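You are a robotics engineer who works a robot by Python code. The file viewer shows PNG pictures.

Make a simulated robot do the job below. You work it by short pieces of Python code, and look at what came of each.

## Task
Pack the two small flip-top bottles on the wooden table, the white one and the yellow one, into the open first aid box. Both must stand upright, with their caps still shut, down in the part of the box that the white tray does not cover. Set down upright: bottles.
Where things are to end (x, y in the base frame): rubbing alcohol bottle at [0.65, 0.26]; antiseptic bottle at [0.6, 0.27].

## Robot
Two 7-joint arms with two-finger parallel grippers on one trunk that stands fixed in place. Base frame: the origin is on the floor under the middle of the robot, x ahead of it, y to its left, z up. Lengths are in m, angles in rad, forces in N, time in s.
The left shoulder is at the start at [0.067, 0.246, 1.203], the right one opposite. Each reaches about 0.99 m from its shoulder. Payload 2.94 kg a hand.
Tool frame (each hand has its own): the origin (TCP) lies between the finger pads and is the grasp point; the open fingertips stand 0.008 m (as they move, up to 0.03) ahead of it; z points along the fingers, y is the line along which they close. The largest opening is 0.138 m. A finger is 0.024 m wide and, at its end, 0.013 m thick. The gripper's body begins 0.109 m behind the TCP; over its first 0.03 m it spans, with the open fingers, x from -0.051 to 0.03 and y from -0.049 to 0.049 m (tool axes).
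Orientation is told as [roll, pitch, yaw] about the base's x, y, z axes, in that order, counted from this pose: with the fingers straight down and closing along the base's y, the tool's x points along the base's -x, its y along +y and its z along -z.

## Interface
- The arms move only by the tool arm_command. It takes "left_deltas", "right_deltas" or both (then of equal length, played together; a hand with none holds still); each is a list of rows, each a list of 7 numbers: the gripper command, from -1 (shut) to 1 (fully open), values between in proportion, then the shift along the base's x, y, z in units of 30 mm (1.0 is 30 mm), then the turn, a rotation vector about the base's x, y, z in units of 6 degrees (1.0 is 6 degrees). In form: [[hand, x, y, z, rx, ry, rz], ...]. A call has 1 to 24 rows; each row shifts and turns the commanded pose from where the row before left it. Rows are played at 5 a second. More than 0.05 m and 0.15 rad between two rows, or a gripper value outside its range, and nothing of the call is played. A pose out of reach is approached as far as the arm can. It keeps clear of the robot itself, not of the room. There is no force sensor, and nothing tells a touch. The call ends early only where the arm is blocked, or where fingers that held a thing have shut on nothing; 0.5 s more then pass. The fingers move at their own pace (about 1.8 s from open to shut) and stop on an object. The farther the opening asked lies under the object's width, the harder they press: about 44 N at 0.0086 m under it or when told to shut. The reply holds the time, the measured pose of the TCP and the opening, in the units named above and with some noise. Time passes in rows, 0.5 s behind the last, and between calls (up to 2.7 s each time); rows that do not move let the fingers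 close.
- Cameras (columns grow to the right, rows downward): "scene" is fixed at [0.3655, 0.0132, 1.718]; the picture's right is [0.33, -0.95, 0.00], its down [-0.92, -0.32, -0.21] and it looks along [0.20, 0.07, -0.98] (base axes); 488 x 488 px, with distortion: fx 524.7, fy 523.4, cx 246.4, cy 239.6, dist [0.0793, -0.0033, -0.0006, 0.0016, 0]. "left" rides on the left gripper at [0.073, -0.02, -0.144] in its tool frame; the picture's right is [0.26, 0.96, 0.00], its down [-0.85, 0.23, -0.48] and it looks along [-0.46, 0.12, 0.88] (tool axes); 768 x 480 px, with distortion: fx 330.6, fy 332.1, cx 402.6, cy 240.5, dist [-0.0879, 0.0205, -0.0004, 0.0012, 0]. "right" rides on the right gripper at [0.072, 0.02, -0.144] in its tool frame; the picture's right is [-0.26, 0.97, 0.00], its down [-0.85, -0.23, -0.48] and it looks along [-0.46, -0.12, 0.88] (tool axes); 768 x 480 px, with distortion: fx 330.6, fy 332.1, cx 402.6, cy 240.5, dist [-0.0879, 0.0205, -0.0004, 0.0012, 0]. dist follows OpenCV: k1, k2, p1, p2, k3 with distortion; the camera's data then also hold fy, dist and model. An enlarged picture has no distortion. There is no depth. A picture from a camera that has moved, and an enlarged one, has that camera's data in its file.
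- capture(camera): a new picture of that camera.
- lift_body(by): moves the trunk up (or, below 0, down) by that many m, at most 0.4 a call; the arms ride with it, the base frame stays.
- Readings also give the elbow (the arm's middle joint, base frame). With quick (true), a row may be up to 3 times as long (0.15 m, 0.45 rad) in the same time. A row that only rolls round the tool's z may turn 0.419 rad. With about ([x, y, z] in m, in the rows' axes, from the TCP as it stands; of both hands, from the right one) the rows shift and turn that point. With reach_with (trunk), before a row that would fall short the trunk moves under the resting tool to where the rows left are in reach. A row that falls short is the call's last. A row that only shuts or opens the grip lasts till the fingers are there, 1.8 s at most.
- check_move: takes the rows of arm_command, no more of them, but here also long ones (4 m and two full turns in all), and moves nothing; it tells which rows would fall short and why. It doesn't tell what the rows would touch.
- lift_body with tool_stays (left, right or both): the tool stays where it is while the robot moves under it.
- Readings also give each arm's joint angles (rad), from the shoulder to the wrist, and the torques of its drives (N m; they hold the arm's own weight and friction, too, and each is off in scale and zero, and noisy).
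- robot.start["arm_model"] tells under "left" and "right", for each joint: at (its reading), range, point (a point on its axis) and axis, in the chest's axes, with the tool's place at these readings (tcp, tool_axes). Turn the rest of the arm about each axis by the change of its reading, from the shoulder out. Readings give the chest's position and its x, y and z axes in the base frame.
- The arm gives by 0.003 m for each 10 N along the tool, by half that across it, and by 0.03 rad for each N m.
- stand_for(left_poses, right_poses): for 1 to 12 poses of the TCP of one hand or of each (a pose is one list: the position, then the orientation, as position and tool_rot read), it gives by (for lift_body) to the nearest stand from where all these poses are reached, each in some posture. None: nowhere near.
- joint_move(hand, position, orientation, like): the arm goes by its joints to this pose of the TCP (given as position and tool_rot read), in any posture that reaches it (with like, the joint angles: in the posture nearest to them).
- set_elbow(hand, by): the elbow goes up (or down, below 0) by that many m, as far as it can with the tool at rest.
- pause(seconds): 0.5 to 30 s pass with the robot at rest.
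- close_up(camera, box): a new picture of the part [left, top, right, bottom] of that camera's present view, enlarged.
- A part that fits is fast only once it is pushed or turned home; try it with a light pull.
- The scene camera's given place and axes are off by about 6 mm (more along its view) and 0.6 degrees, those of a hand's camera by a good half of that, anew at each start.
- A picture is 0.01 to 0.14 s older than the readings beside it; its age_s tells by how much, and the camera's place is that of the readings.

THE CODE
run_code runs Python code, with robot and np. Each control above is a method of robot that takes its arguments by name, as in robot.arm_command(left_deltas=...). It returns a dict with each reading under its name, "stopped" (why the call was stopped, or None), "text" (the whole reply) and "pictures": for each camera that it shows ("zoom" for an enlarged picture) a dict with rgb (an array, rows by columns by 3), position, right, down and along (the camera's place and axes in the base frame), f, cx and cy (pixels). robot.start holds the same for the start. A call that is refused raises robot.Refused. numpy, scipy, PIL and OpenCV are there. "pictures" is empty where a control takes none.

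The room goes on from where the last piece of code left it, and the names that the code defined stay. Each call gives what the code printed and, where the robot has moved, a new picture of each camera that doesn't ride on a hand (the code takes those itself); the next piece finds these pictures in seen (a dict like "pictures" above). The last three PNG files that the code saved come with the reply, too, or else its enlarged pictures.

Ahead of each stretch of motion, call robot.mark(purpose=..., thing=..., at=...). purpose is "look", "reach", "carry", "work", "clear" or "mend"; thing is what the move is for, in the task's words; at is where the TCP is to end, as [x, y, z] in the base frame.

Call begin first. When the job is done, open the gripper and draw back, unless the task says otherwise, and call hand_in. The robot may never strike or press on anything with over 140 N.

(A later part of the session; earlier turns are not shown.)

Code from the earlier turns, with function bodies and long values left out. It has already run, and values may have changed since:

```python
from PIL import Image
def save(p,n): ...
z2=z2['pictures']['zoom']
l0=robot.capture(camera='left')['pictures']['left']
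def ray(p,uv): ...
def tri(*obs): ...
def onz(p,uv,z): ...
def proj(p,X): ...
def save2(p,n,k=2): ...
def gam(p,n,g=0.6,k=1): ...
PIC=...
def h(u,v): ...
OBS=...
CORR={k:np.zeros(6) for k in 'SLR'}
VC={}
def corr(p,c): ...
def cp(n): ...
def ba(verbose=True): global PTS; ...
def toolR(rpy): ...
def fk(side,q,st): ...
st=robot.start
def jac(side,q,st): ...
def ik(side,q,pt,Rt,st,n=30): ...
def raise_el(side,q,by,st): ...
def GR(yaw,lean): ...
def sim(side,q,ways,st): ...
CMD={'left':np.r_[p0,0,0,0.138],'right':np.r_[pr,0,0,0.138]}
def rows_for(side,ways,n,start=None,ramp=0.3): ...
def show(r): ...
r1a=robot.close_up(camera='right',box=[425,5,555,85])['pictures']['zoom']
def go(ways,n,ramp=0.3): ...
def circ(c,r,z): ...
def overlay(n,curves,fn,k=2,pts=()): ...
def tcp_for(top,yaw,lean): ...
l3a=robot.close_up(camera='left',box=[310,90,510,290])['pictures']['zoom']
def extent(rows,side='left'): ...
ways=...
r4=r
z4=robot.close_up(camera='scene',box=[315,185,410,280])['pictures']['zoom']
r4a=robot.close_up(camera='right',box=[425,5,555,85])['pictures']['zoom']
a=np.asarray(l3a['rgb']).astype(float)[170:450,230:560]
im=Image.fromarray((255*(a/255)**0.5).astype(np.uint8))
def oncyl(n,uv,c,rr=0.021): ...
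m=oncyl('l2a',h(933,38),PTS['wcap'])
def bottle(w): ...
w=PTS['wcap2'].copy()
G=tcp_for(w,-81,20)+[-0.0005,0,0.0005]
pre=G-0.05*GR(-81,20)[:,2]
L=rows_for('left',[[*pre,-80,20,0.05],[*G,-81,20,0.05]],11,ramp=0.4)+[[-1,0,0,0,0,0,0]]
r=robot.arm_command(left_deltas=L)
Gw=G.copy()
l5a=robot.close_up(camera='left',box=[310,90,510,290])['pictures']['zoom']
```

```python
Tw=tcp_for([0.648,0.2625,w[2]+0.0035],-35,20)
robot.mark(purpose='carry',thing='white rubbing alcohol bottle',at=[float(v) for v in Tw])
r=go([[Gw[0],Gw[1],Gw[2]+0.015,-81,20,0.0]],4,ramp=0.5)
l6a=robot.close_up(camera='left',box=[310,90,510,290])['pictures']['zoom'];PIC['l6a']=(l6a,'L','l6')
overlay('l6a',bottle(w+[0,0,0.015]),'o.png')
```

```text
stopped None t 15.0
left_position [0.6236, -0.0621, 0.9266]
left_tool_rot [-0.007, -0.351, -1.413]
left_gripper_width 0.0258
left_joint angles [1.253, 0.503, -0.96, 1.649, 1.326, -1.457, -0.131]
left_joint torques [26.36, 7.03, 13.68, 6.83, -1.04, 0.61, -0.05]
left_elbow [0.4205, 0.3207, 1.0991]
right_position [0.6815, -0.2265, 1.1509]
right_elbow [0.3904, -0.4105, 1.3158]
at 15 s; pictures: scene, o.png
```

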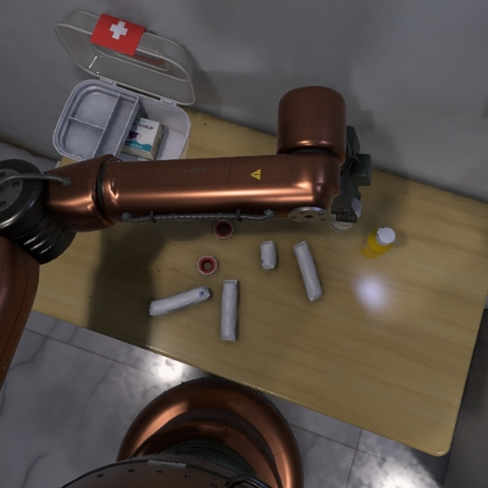

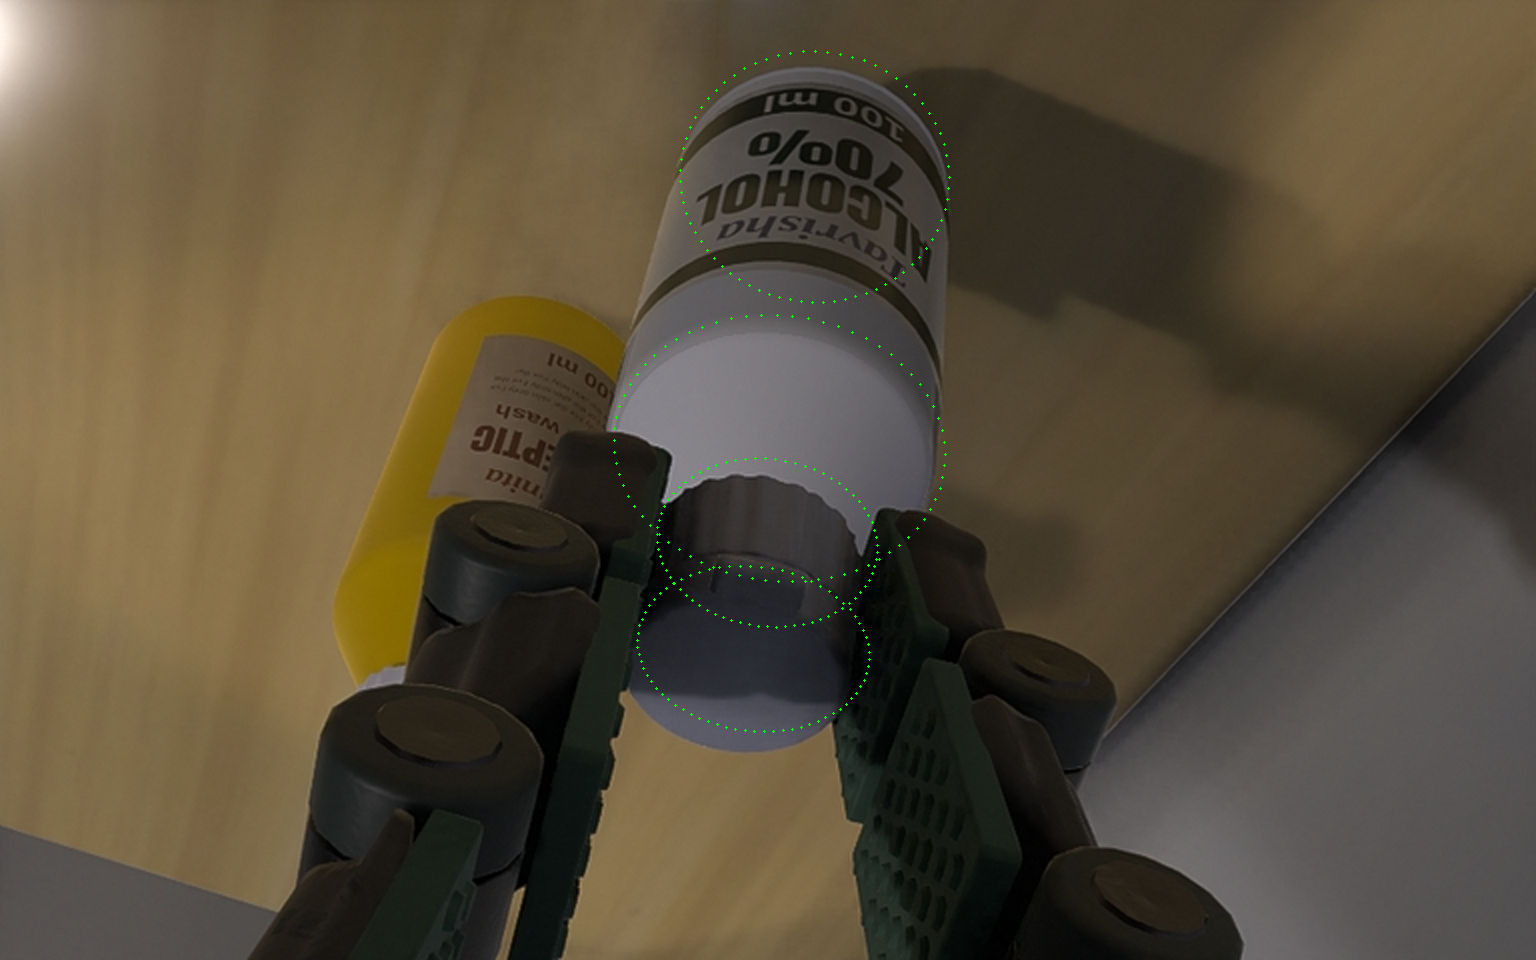

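```python
ways=[[Gw[0],Gw[1]+0.012,0.96,-80,20,0.0],[0.623,0.03,1.015,-66,20,0.0],[0.63,0.16,1.027,-45,20,0.0],[Tw[0],Tw[1],1.02,-35,20,0.0]]
ex=extent(rows_for('left',ways,20))
print(max(e[1][0] for e in ex))
assert max(e[1][0] for e in ex)<0.685
r=go(ways,20);r7=r
l7=robot.capture(camera='left')['pictures']['left'];save(l7,'l7.png')
l7a=robot.close_up(camera='left',box=[310,30,560,260])['pictures']['zoom'];PIC['l7a']=(l7a,'L','l7');PIC['l7']=(l7,'L','l7')
wt=np.array([0.648,0.2625,w[2]+1.02-Gw[2]])
overlay('l7a',bottle(wt)+[circ(wt,0.021,0.799),circ(wt,0.021,0.846)],'o.png',pts=[PTS[k] for k in ('cFT','cNT','cNB','div','divT','hingeR','hingeL','latch','lab1','lab2')])
```

```text
0.683
stopped None t 19.5
left_position [0.6414, 0.2658, 1.0191]
left_tool_rot [0.001, -0.352, -0.612]
left_gripper_width 0.0258
left_joint angles [1.03, 1.136, -0.646, 1.96, 1.401, -1.539, 0.344]
left_joint torques [21.81, 13.39, 13.71, 4.55, -1.29, 0.64, -0.13]
left_elbow [0.3024, 0.5337, 1.1554]
right_position [0.6814, -0.2263, 1.1511]
right_elbow [0.3904, -0.4105, 1.3158]
at 19 s; pictures: scene, l7.png, o.png
```

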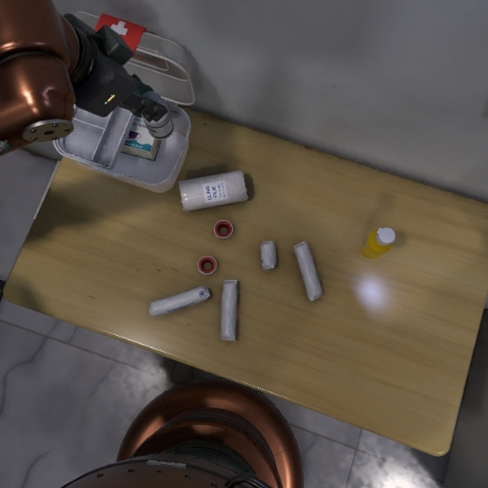

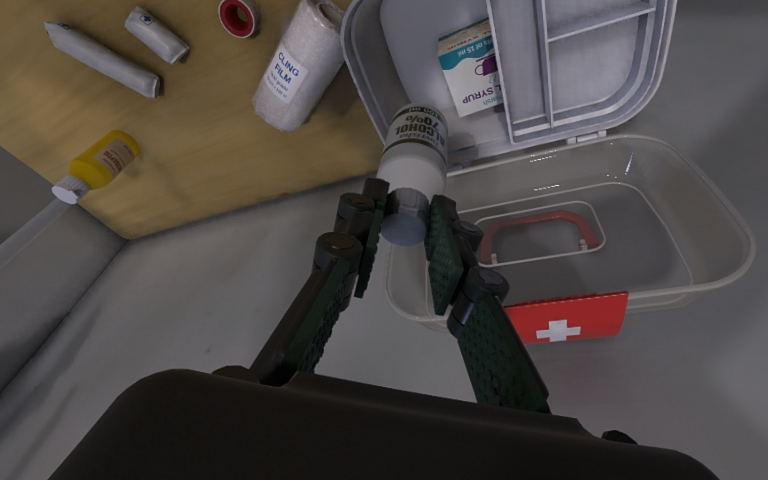

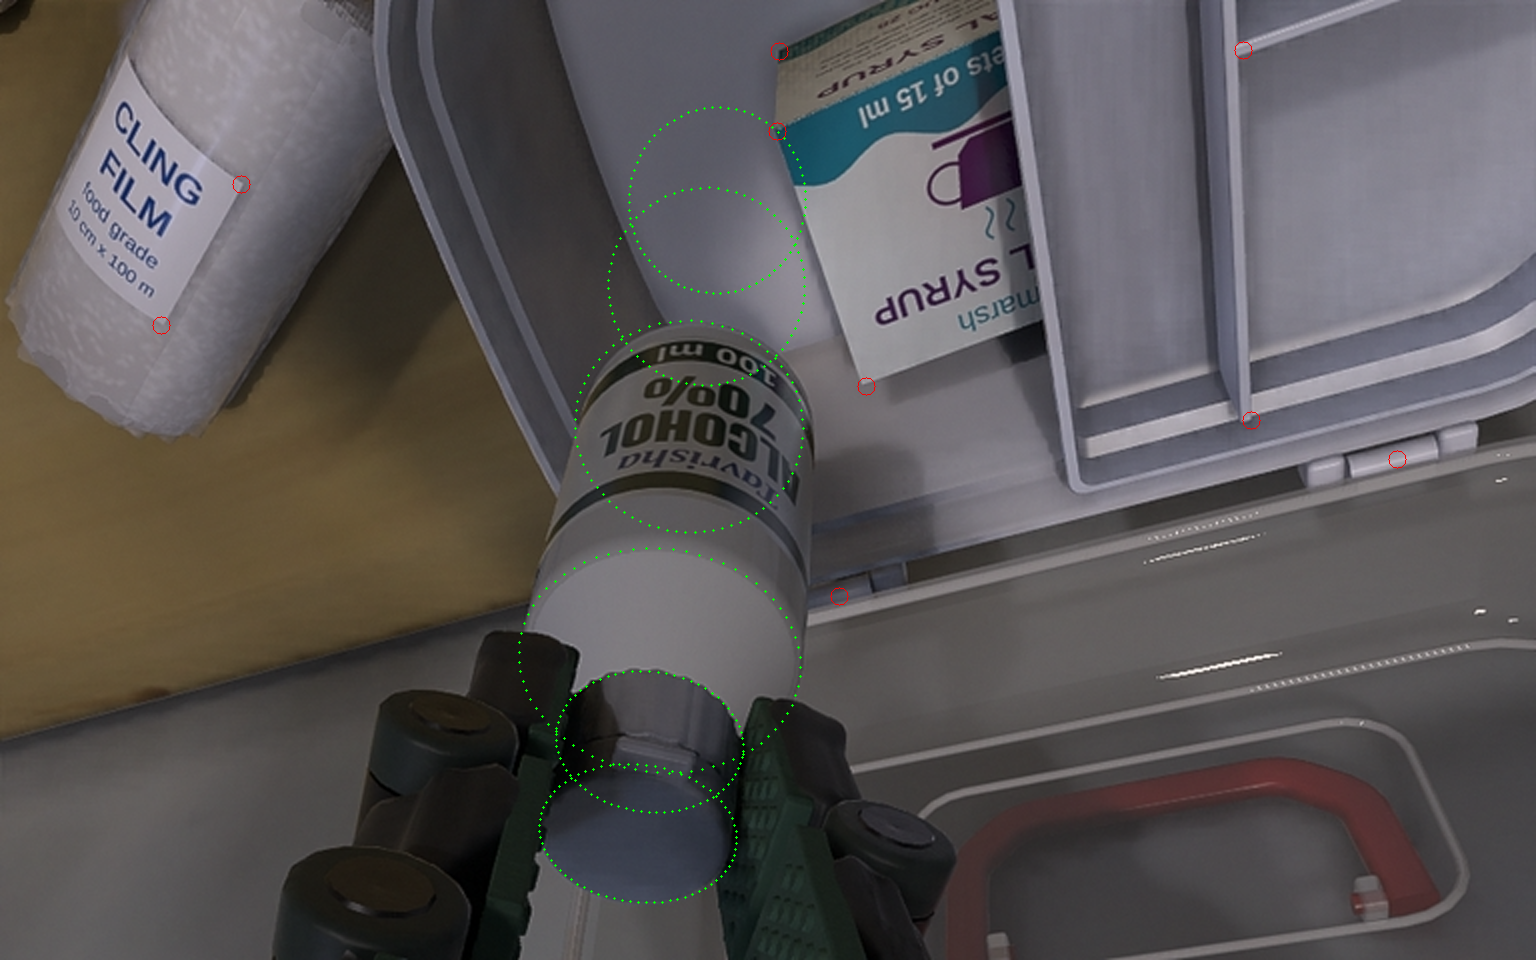

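```python
zt=Gw[2]+0.0025
robot.mark(purpose='carry',thing='white rubbing alcohol bottle',at=[float(Tw[0]),float(Tw[1]),float(zt)])
r=go([[Tw[0],Tw[1],zt,-35,20,0.0]],12,ramp=0.4);r8=r
l8=robot.capture(camera='left')['pictures']['left'];save(l8,'l8.png')
l8a=robot.close_up(camera='left',box=[310,90,510,290])['pictures']['zoom'];PIC['l8a']=(l8a,'L','l8');PIC['l8']=(l8,'L','l8')
wt=np.array([0.648,0.2625,w[2]+0.0025])
overlay('l8a',bottle(wt),'o.png',pts=[PTS[k] for k in ('cFT','cNT','cNB','div','divT','hingeR','hingeL','latch','lab1','lab2')])
z8=robot.close_up(camera='scene',box=[105,85,205,185])['pictures']['zoom'];save2(z8,'z8.png')
```

```text
stopped None t 22.2
left_position [0.6423, 0.2659, 0.9133]
left_tool_rot [-0.001, -0.352, -0.612]
left_gripper_width 0.0258
left_joint angles [0.873, 1.082, -0.724, 1.948, 1.232, -1.393, 0.318]
left_joint torques [19.77, 13.0, 13.41, 5.59, -1.2, 0.79, -0.1]
left_elbow [0.2883, 0.5315, 1.1017]
right_position [0.6825, -0.2255, 1.151]
right_elbow [0.3904, -0.4105, 1.3158]
at 22 s; pictures: scene, l8.png, o.png, z8.png
```

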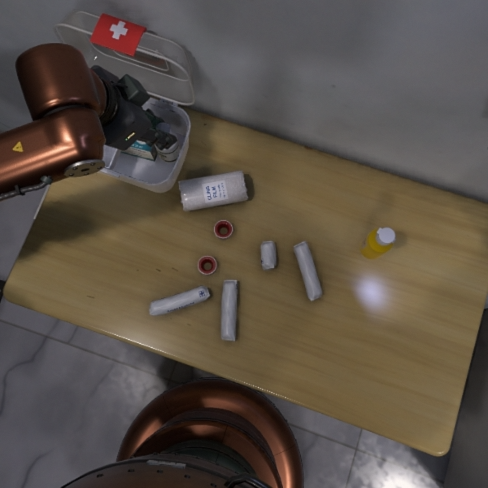

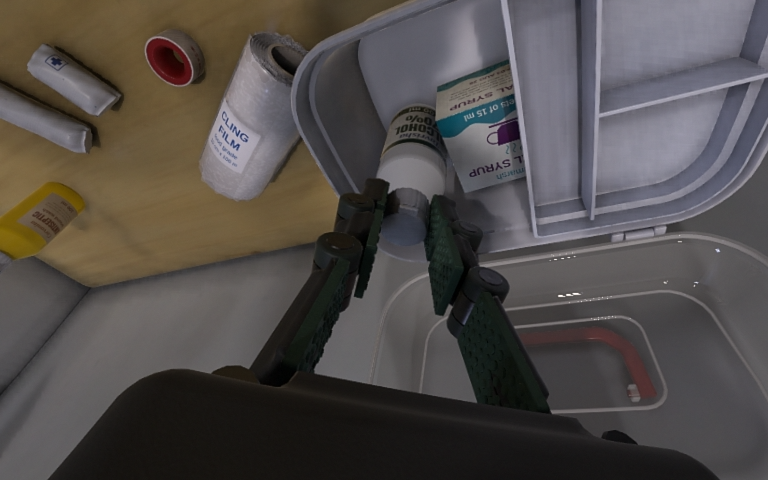

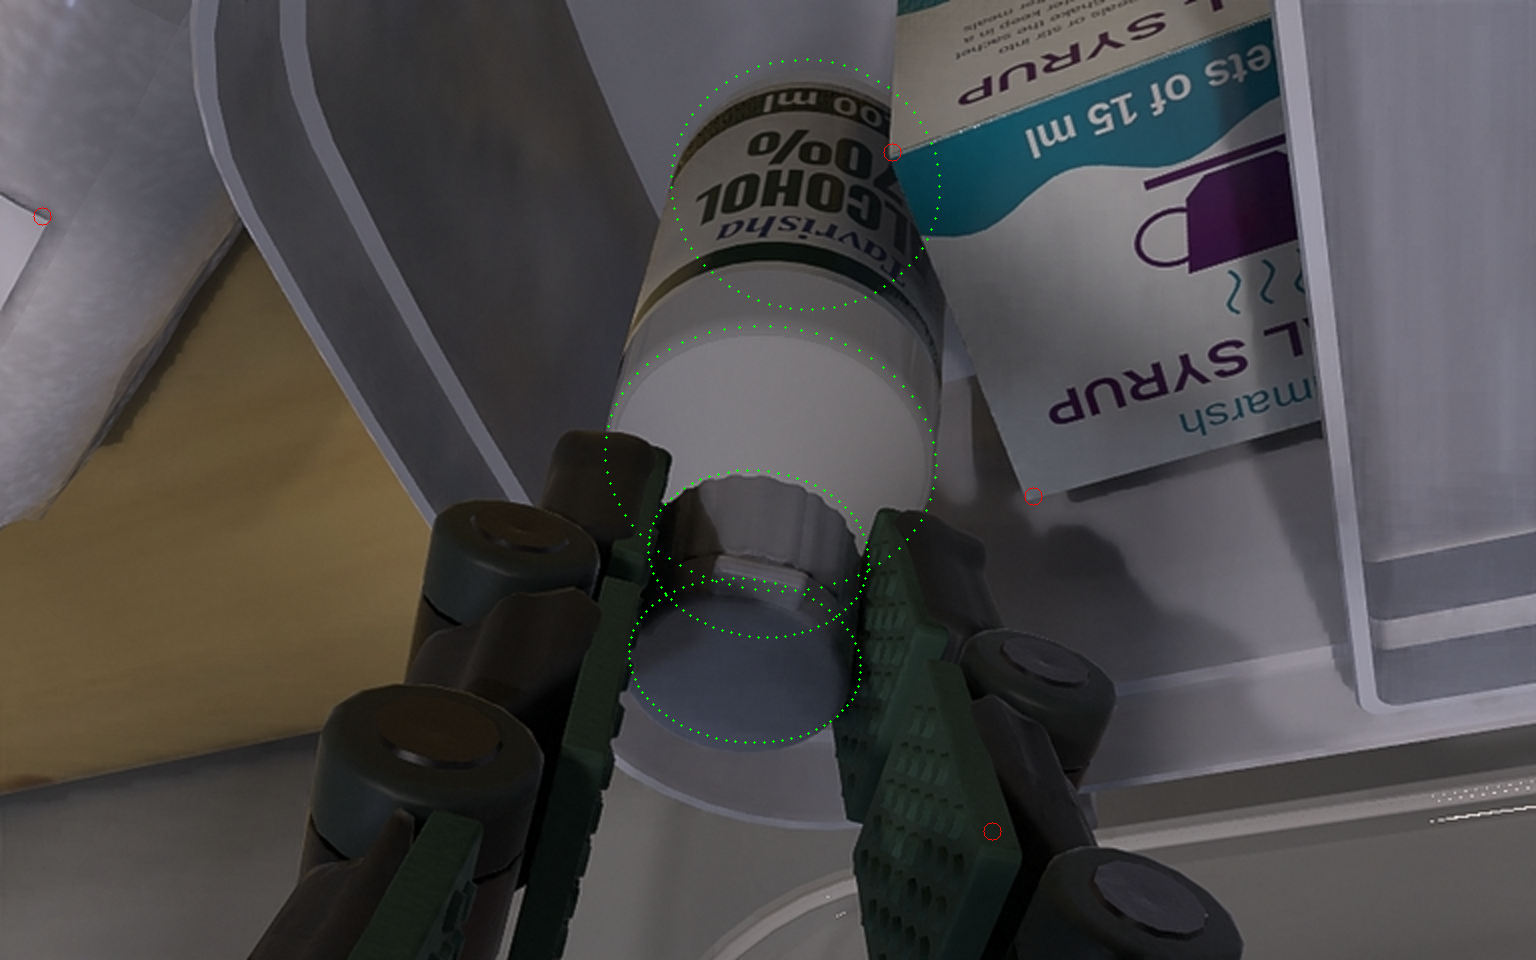

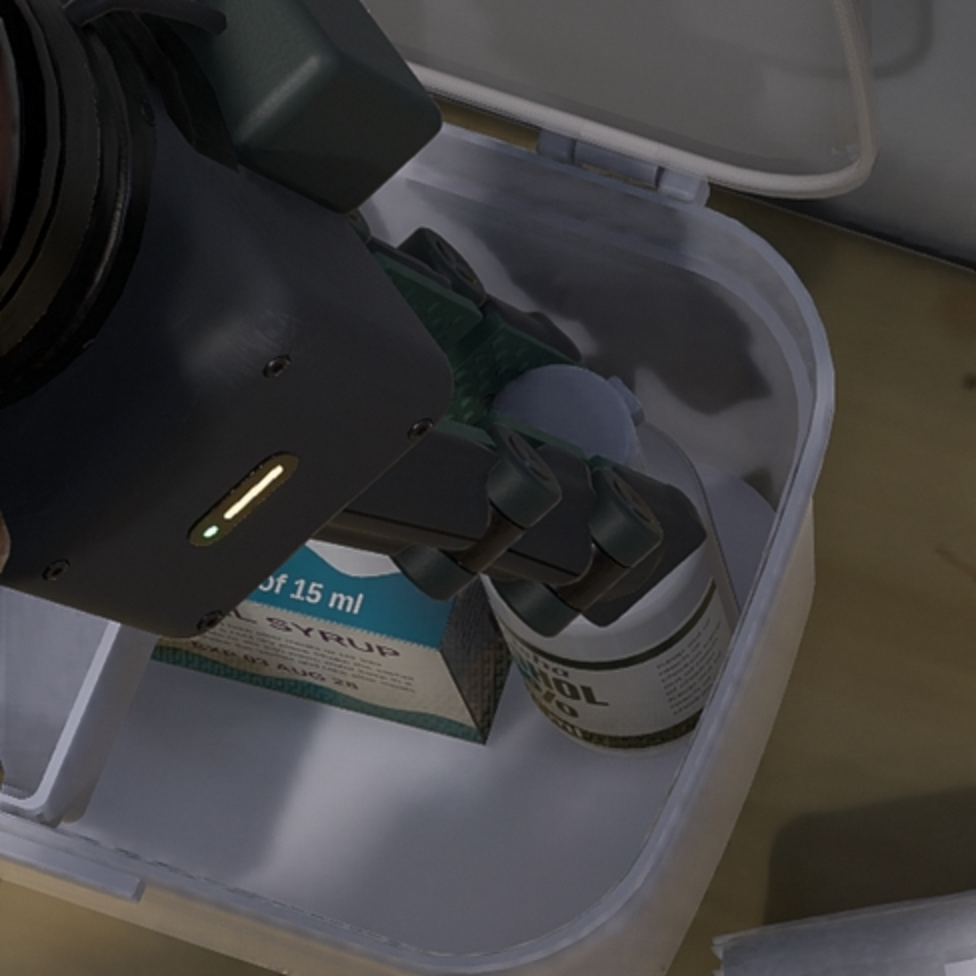

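```python
P=CMD['left'][:3].copy();up=P+np.array([-0.012,0.006,0.055])
y=PTS['ycap'].copy();Gy=tcp_for(y,-96,20);prey=Gy-0.055*GR(-96,20)[:,2];print(Gy,prey)
robot.mark(purpose='clear',thing='white rubbing alcohol bottle',at=[float(v) for v in up])
CMD['left'][5]=0.039
L=[[0.039/0.069-1,0,0,0,0,0,0]]*2+rows_for('left',[[*up,-35,20,0.039]],4,ramp=0.45)
r=robot.arm_command(left_deltas=L);show(r);CMD['left']=np.array([*up,-35,20,0.039])
assert r['stopped'] is None
l9=robot.capture(camera='left')['pictures']['left'];save(l9,'l9.png')
robot.mark(purpose='reach',thing='yellow antiseptic bottle',at=[float(v) for v in Gy])
r=go([[0.612,0.17,0.99,-48,20,0.046],[0.602,-0.04,0.995,-88,20,0.052],[*prey,-96,20,0.052]],15)
l10a=robot.close_up(camera='left',box=[300,0,480,215])['pictures']['zoom'];PIC['l10a']=(l10a,'L','l10')
overlay('l10a',bottle(y),'o.png',pts=[PTS['dot3'],PTS['dot4']])
z10=robot.close_up(camera='scene',box=[105,95,205,195])['pictures']['zoom'];PIC['z10']=(z10,'S','s');overlay('z10',bottle(wt),'z10.png')
```

```text
[ 0.59961369 -0.13037985  0.91133   ] [ 0.60157999 -0.11167179  0.96301309]
stopped None t 24.3
left_position [0.6299, 0.2722, 0.9695]
left_tool_rot [-0.003, -0.352, -0.611]
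left_gripper_width 0.039
left_joint angles [0.922, 1.143, -0.661, 2.002, 1.33, -1.463, 0.339]
left_joint torques [20.66, 13.58, 13.74, 4.78, -1.29, 0.53, -0.15]
left_elbow [0.2857, 0.5414, 1.1288]
right_position [0.6826, -0.2256, 1.1508]
right_elbow [0.3904, -0.4105, 1.3158]
stopped None t 27.8
left_position [0.6027, -0.1138, 0.9637]
left_tool_rot [-0.01, -0.347, -1.673]
left_gripper_width 0.0507
left_joint angles [1.36, 0.407, -0.942, 1.555, 1.442, -1.524, -0.346]
left_joint torques [25.84, 6.66, 12.98, 6.56, -1.07, 0.68, -0.05]
left_elbow [0.4338, 0.2758, 1.1244]
right_position [0.6827, -0.2258, 1.1508]
right_elbow [0.3886, -0.4125, 1.3164]
at 28 s; pictures: scene, l9.png, o.png, z10.png
```

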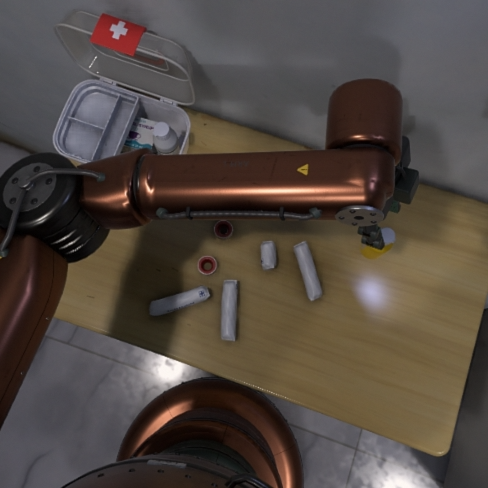

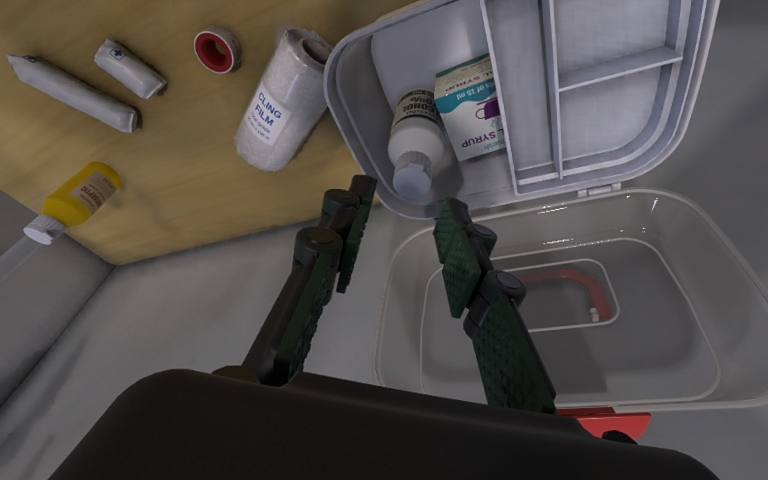

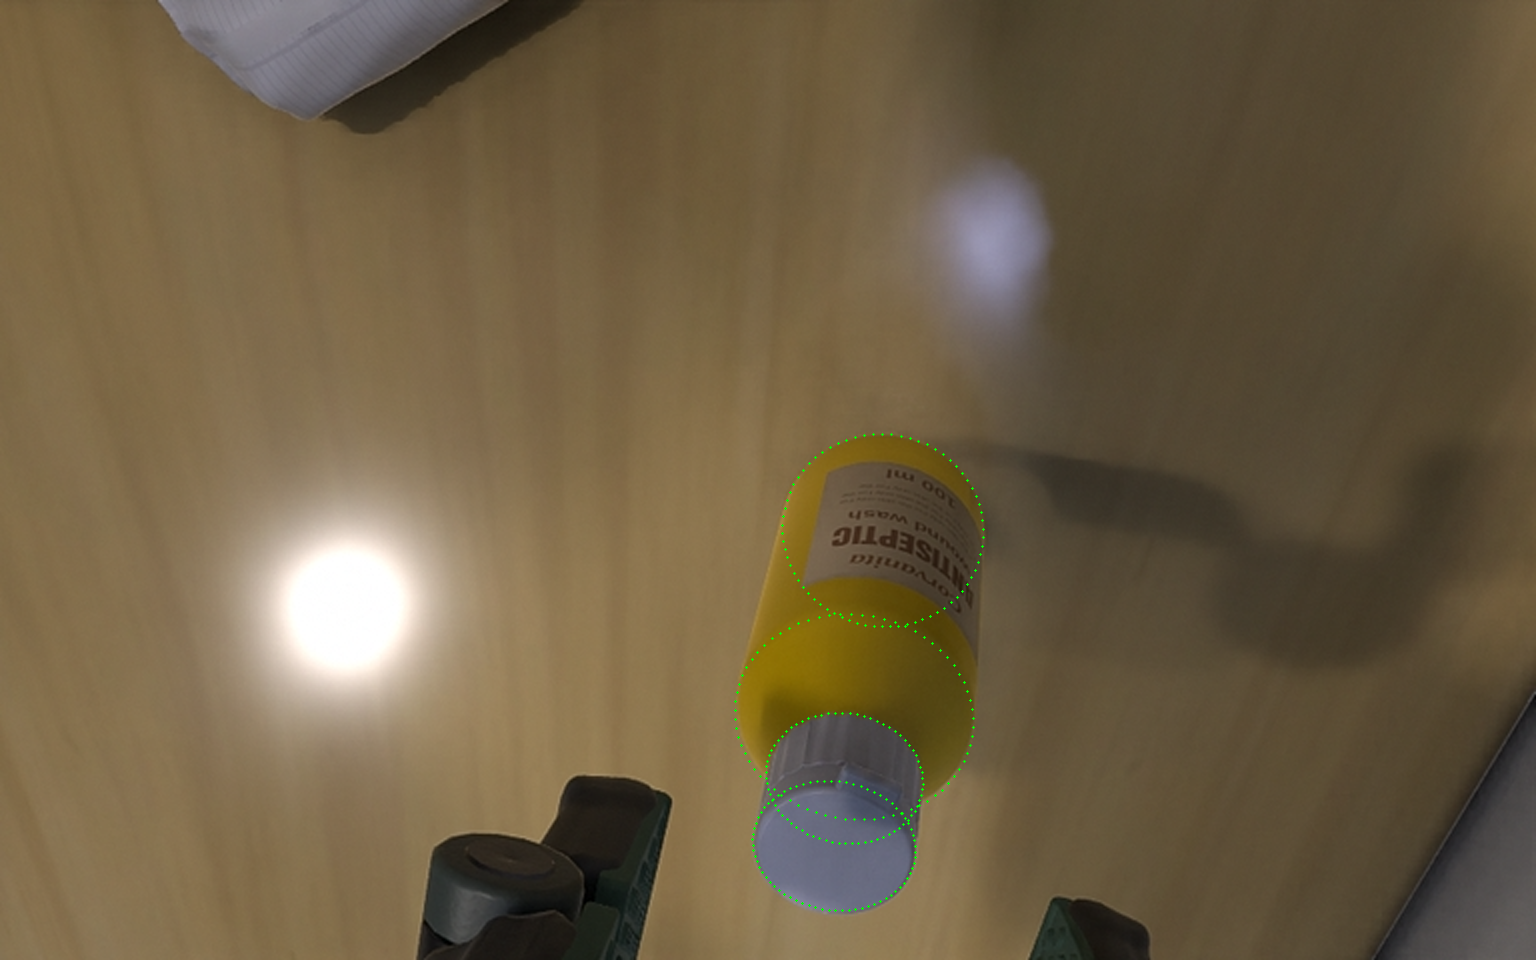

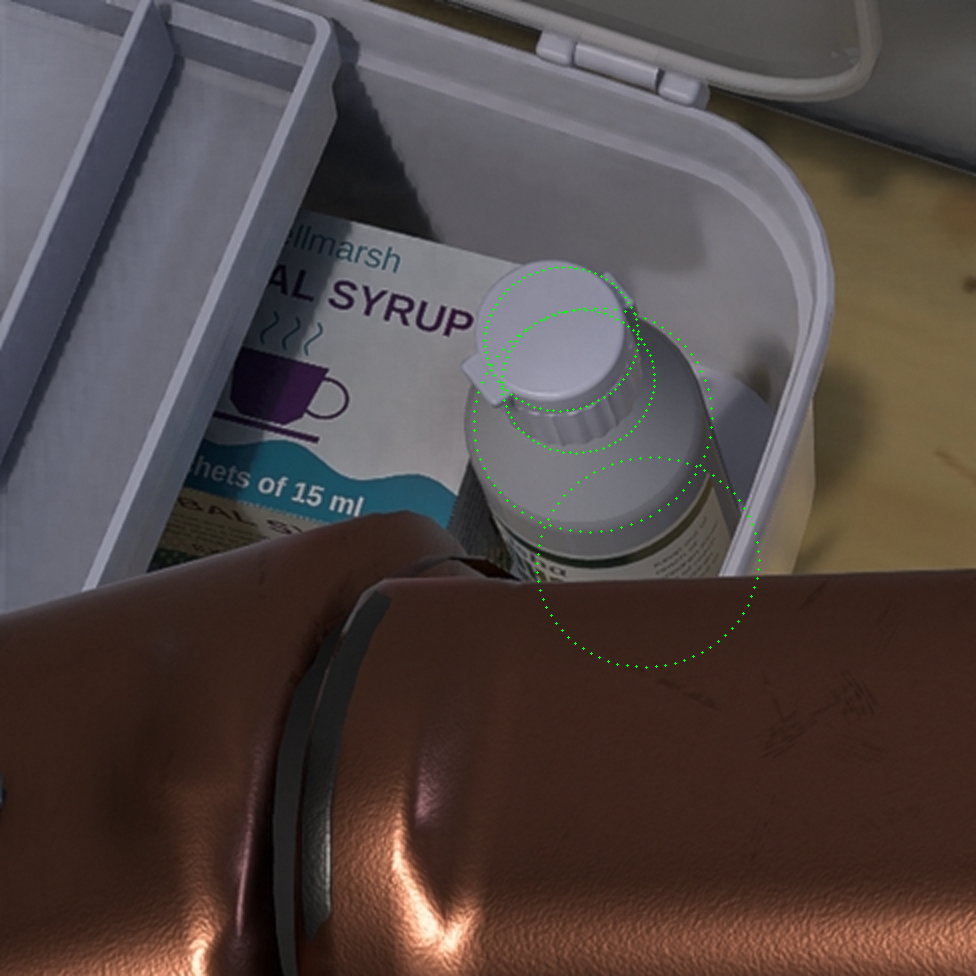

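```python
Gy2=Gy+np.array([-0.0008,0.0008,-0.0003])
robot.mark(purpose='reach',thing='yellow antiseptic bottle',at=[float(v) for v in Gy2])
L=rows_for('left',[[*Gy2,-96,20,0.052]],6,ramp=0.4)+[[-1,0,0,0,0,0,0]]
r=robot.arm_command(left_deltas=L);show(r);CMD['left']=np.array([*Gy2,-96,20,0.0])
l11a=robot.close_up(camera='left',box=[310,90,510,290])['pictures']['zoom'];PIC['l11a']=(l11a,'L','l11')
overlay('l11a',bottle(y),'o.png',k=1)
Ty=tcp_for([0.598,0.2685,y[2]+0.0025],-35,20)
if r['stopped'] is None and 0.022<r['left_gripper_width']<0.029:
    robot.mark(purpose='carry',thing='yellow antiseptic bottle',at=[float(v) for v in Ty])
    r=go([[Gy2[0],Gy2[1],Gy2[2]+0.015,-96,20,0.0]],4,ramp=0.5)
    l12a=robot.close_up(camera='left',box=[310,90,510,290])['pictures']['zoom'];save(l12a,'l12a.png')
```

```text
stopped None t 31.0
left_position [0.5991, -0.1304, 0.9111]
left_tool_rot [-0.008, -0.355, -1.673]
left_gripper_width 0.0251
left_joint angles [1.304, 0.356, -0.997, 1.517, 1.37, -1.452, -0.363]
left_joint torques [26.42, 6.26, 13.24, 7.11, -0.93, 0.64, -0.16]
left_elbow [0.4274, 0.2645, 1.0995]
right_position [0.6828, -0.2258, 1.1508]
right_elbow [0.3886, -0.4125, 1.3164]
stopped None t 32.2
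left_position [0.6, -0.1294, 0.9264]
left_tool_rot [-0.008, -0.355, -1.673]
left_gripper_width 0.0251
left_joint angles [1.321, 0.363, -0.981, 1.525, 1.386, -1.473, -0.354]
left_joint torques [26.81, 6.13, 13.33, 7.32, -0.96, 0.65, -0.04]
left_elbow [0.4296, 0.2632, 1.1048]
right_position [0.6828, -0.2259, 1.1507]
right_elbow [0.3886, -0.4125, 1.3164]
at 32 s; pictures: scene, o.png, l12a.png
```

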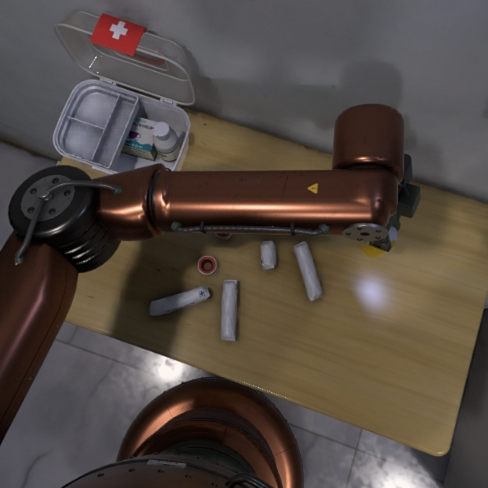

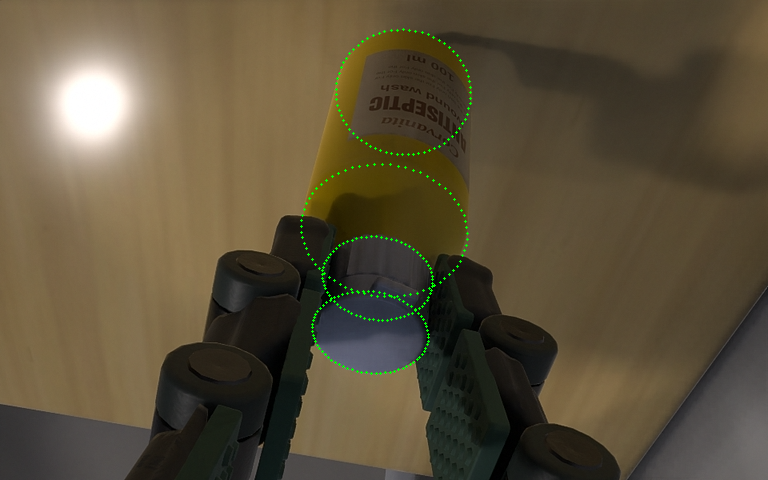

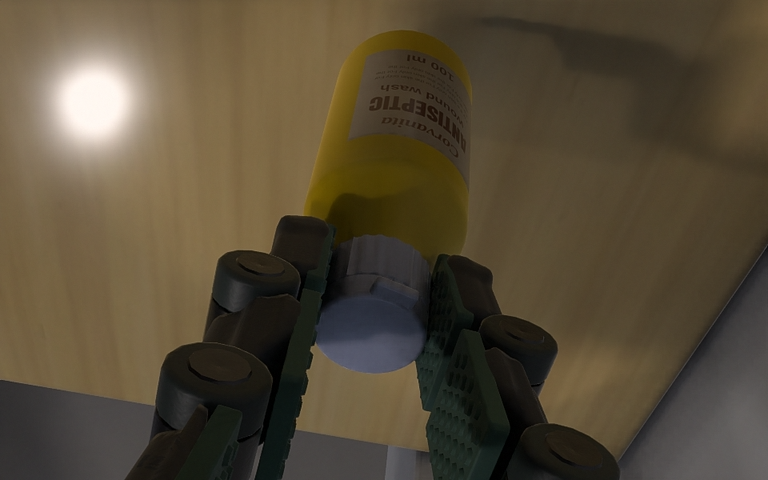

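```python
ways=[[Gy2[0],Gy2[1]+0.014,0.96,-95,20,0.0],[0.596,-0.02,1.012,-80,20,0.0],[0.592,0.15,1.025,-50,20,0.0],[Ty[0],Ty[1],1.02,-35,20,0.0]]
robot.mark(purpose='carry',thing='yellow antiseptic bottle',at=[float(v) for v in Ty])
r=go(ways,22)
l13a=robot.close_up(camera='left',box=[310,30,560,260])['pictures']['zoom'];PIC['l13a']=(l13a,'L','l13')
yt=np.array([0.598,0.2685,y[2]+1.02-Gy2[2]])
overlay('l13a',bottle(yt)+[circ(yt,0.021,0.799),circ(yt,0.021,0.846)],'o.png',pts=[PTS[k] for k in ('cFT','cNT','cNB','div','divT','hingeR','hingeL','latch','lab1','lab2')])
```

```text
stopped None t 37.0
left_position [0.591, 0.2742, 1.0194]
left_tool_rot [-0.006, -0.351, -0.612]
left_gripper_width 0.0251
left_joint angles [0.935, 1.237, -0.578, 2.129, 1.447, -1.52, 0.405]
left_joint torques [19.43, 12.92, 13.34, 3.67, -1.5, 0.58, -0.11]
left_elbow [0.2713, 0.5596, 1.1604]
right_position [0.6827, -0.2254, 1.1508]
right_elbow [0.3899, -0.4127, 1.3145]
at 37 s; pictures: scene, o.png
```

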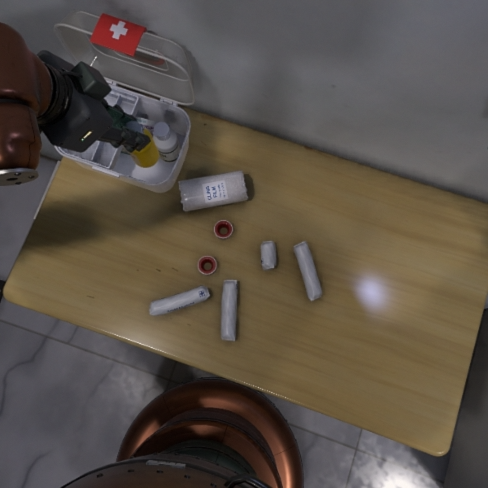

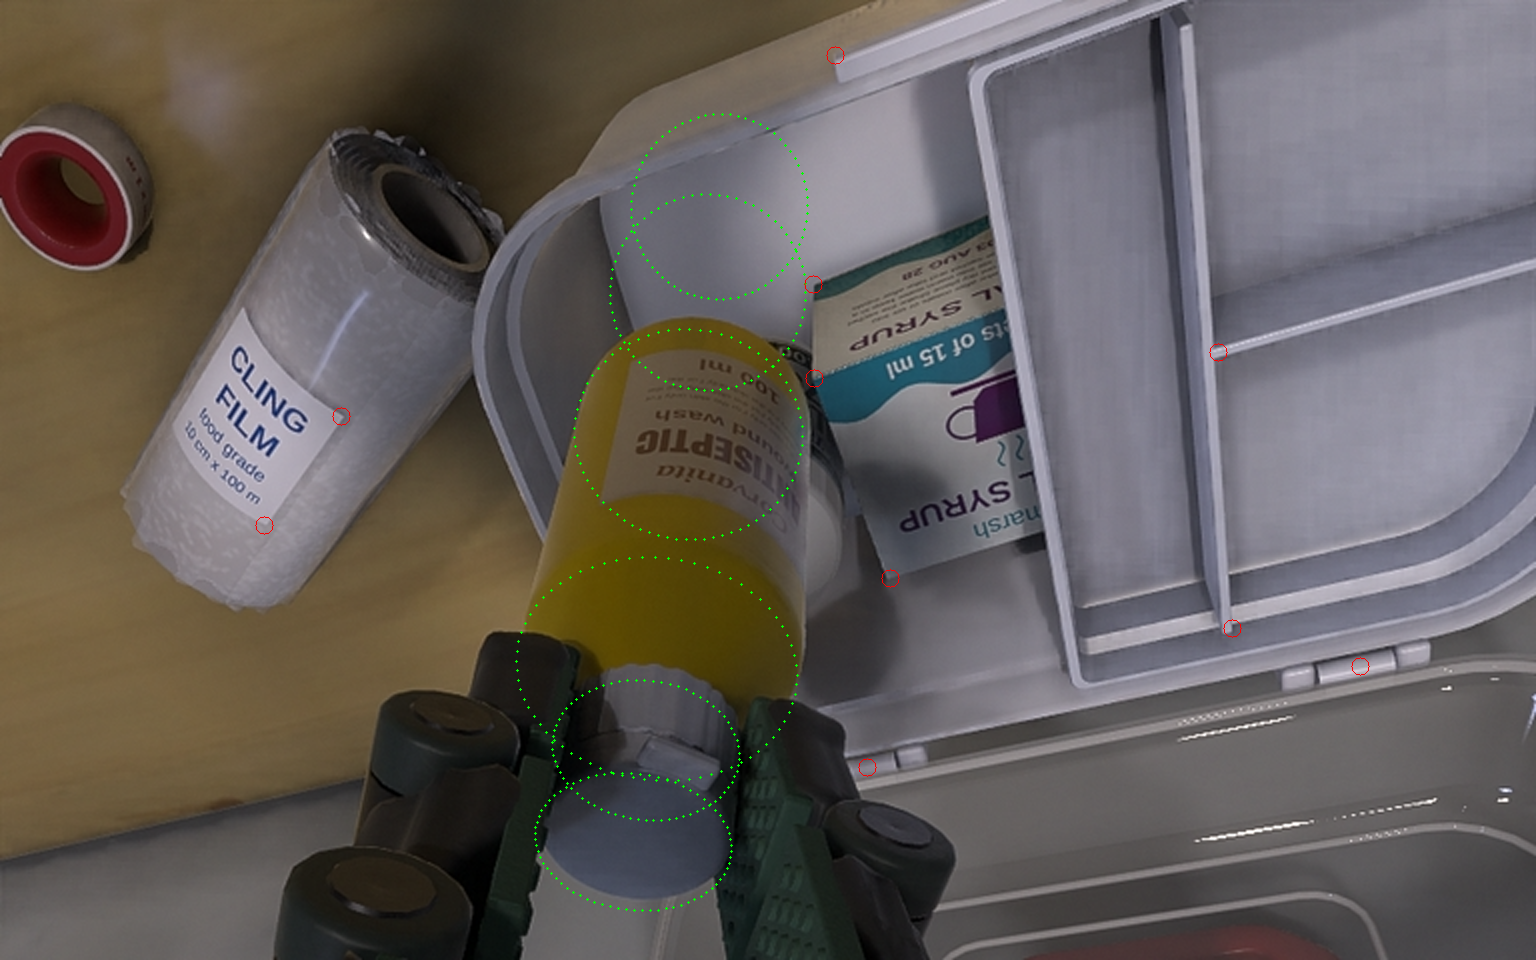

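```python
T=[float(Ty[0]+0.001),float(Ty[1]-0.001),float(Gy2[2]+0.0025)]
robot.mark(purpose='carry',thing='yellow antiseptic bottle',at=T)
r=go([T+[-35,20,0.0]],12,ramp=0.4)
l14a=robot.close_up(camera='left',box=[310,30,560,260])['pictures']['zoom'];PIC['l14a']=(l14a,'L','l14')
yt=np.array([0.598,0.2695,y[2]+0.0025])
overlay('l14a',bottle(yt),'o.png',pts=[PTS[k] for k in ('cFT','cNT','cNB','div','divT','hingeR','hingeL','latch','lab1','lab2')])
z14=robot.close_up(camera='scene',box=[105,95,205,195])['pictures']['zoom'];save2(z14,'z14.png')
```

```text
stopped None t 39.8
left_position [0.5924, 0.2715, 0.9148]
left_tool_rot [-0.006, -0.351, -0.612]
left_gripper_width 0.0251
left_joint angles [0.777, 1.171, -0.677, 2.115, 1.237, -1.381, 0.382]
left_joint torques [18.38, 14.5, 13.77, 5.94, -1.52, 0.77, -0.09]
left_elbow [0.2511, 0.5594, 1.1065]
right_position [0.6828, -0.2255, 1.1508]
right_elbow [0.3899, -0.4127, 1.3145]
at 40 s; pictures: scene, o.png, z14.png
```

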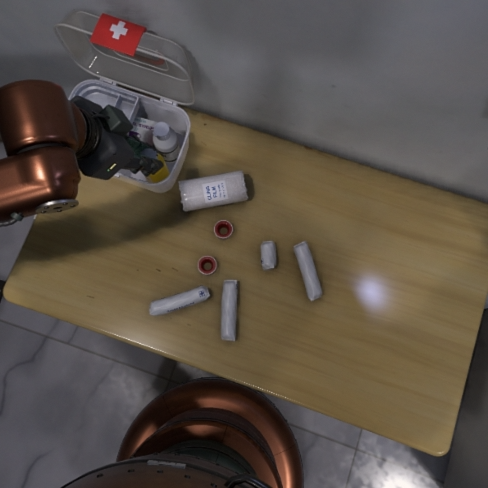

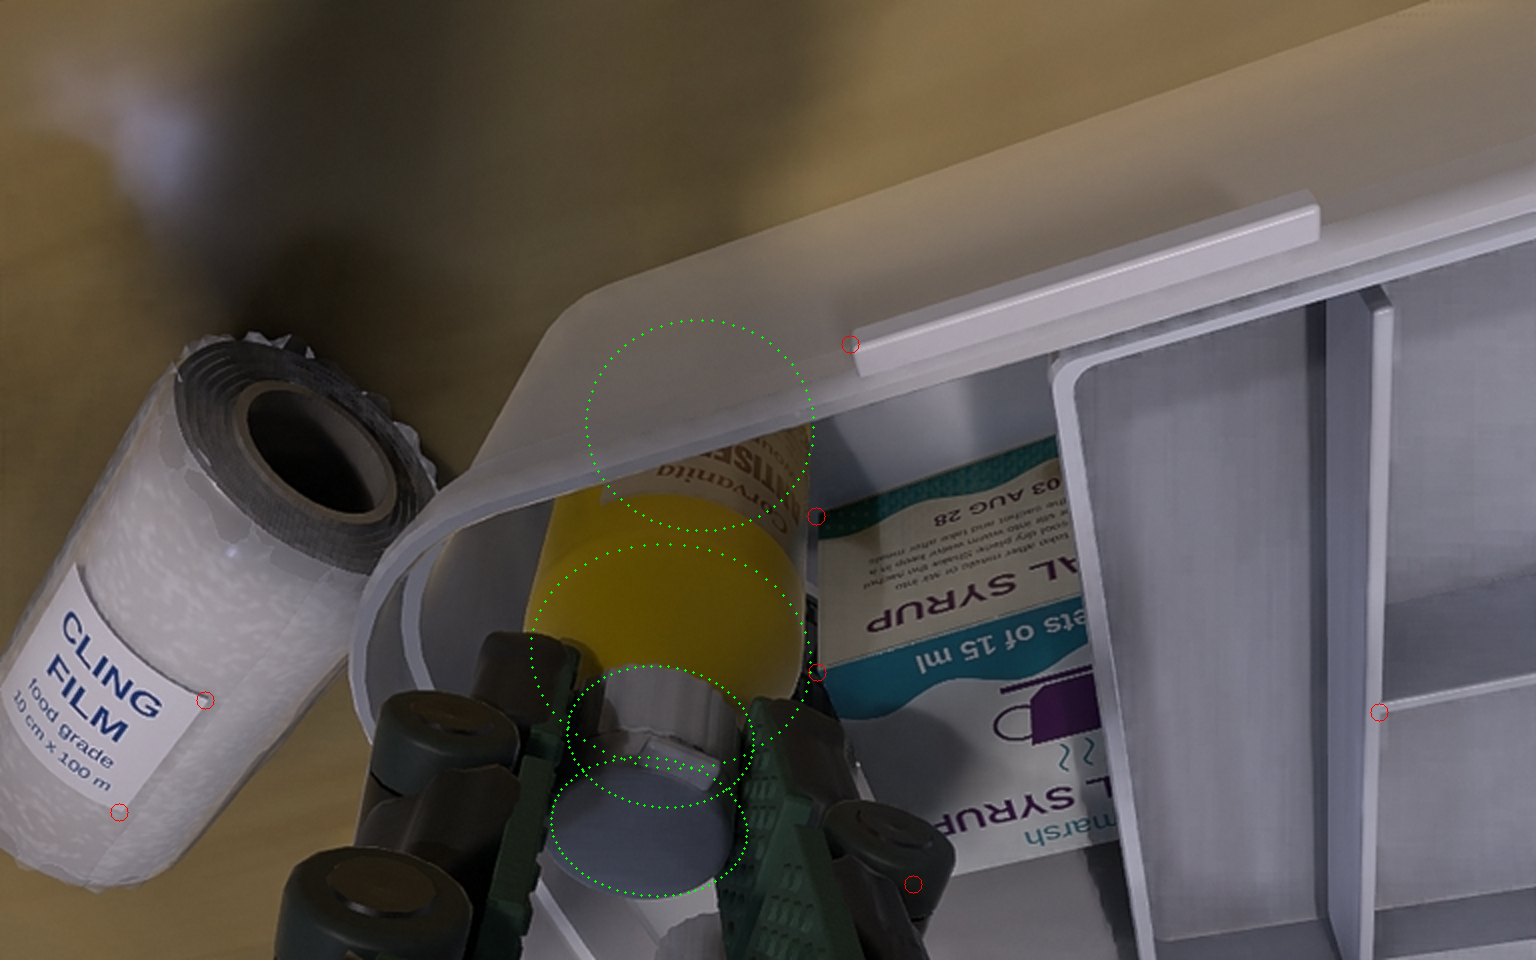

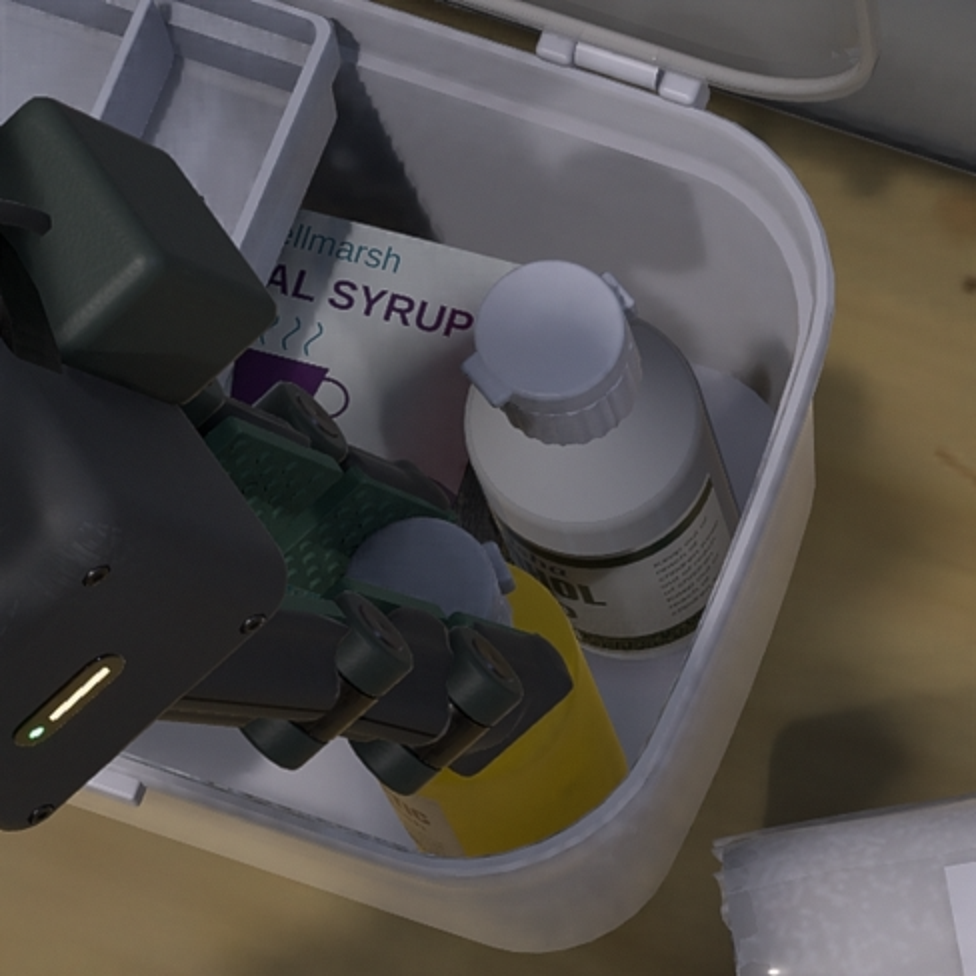

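```python
P=CMD['left'][:3].copy();up=P+np.array([-0.010,0.006,0.05]);E=[0.555,0.305,1.04]
CMD['left'][5]=0.039
L=[[0.039/0.069-1,0,0,0,0,0,0]]*2+rows_for('left',[[*up,-35,20,0.039],E+[-35,20,0.138]],9,ramp=0.4)
c=robot.check_move(left_deltas=L);assert 'every row' in c['text'],c['text']
robot.mark(purpose='clear',thing='yellow antiseptic bottle',at=E)
r=robot.arm_command(left_deltas=L);show(r);CMD['left']=np.array(E+[-35,20,0.138])
l15a=robot.close_up(camera='left',box=[330,60,520,230])['pictures']['zoom'];PIC['l15a']=(l15a,'L','l15');save2(l15a,'l15a.png')
z15=robot.close_up(camera='scene',box=[105,95,205,195])['pictures']['zoom'];PIC['z15']=(z15,'S','s');save2(z15,'z15.png')
```

```text
stopped None t 42.8
left_position [0.555, 0.3056, 1.0409]
left_tool_rot [-0.006, -0.351, -0.611]
left_gripper_width 0.138
left_joint angles [0.86, 1.393, -0.483, 2.218, 1.557, -1.477, 0.387]
left_joint torques [15.57, 14.73, 13.32, 3.15, -1.28, 0.67, -0.04]
left_elbow [0.2217, 0.5838, 1.1875]
right_position [0.6827, -0.2255, 1.1508]
right_elbow [0.3899, -0.4127, 1.3145]
at 43 s; pictures: scene, l15a.png, z15.png
```

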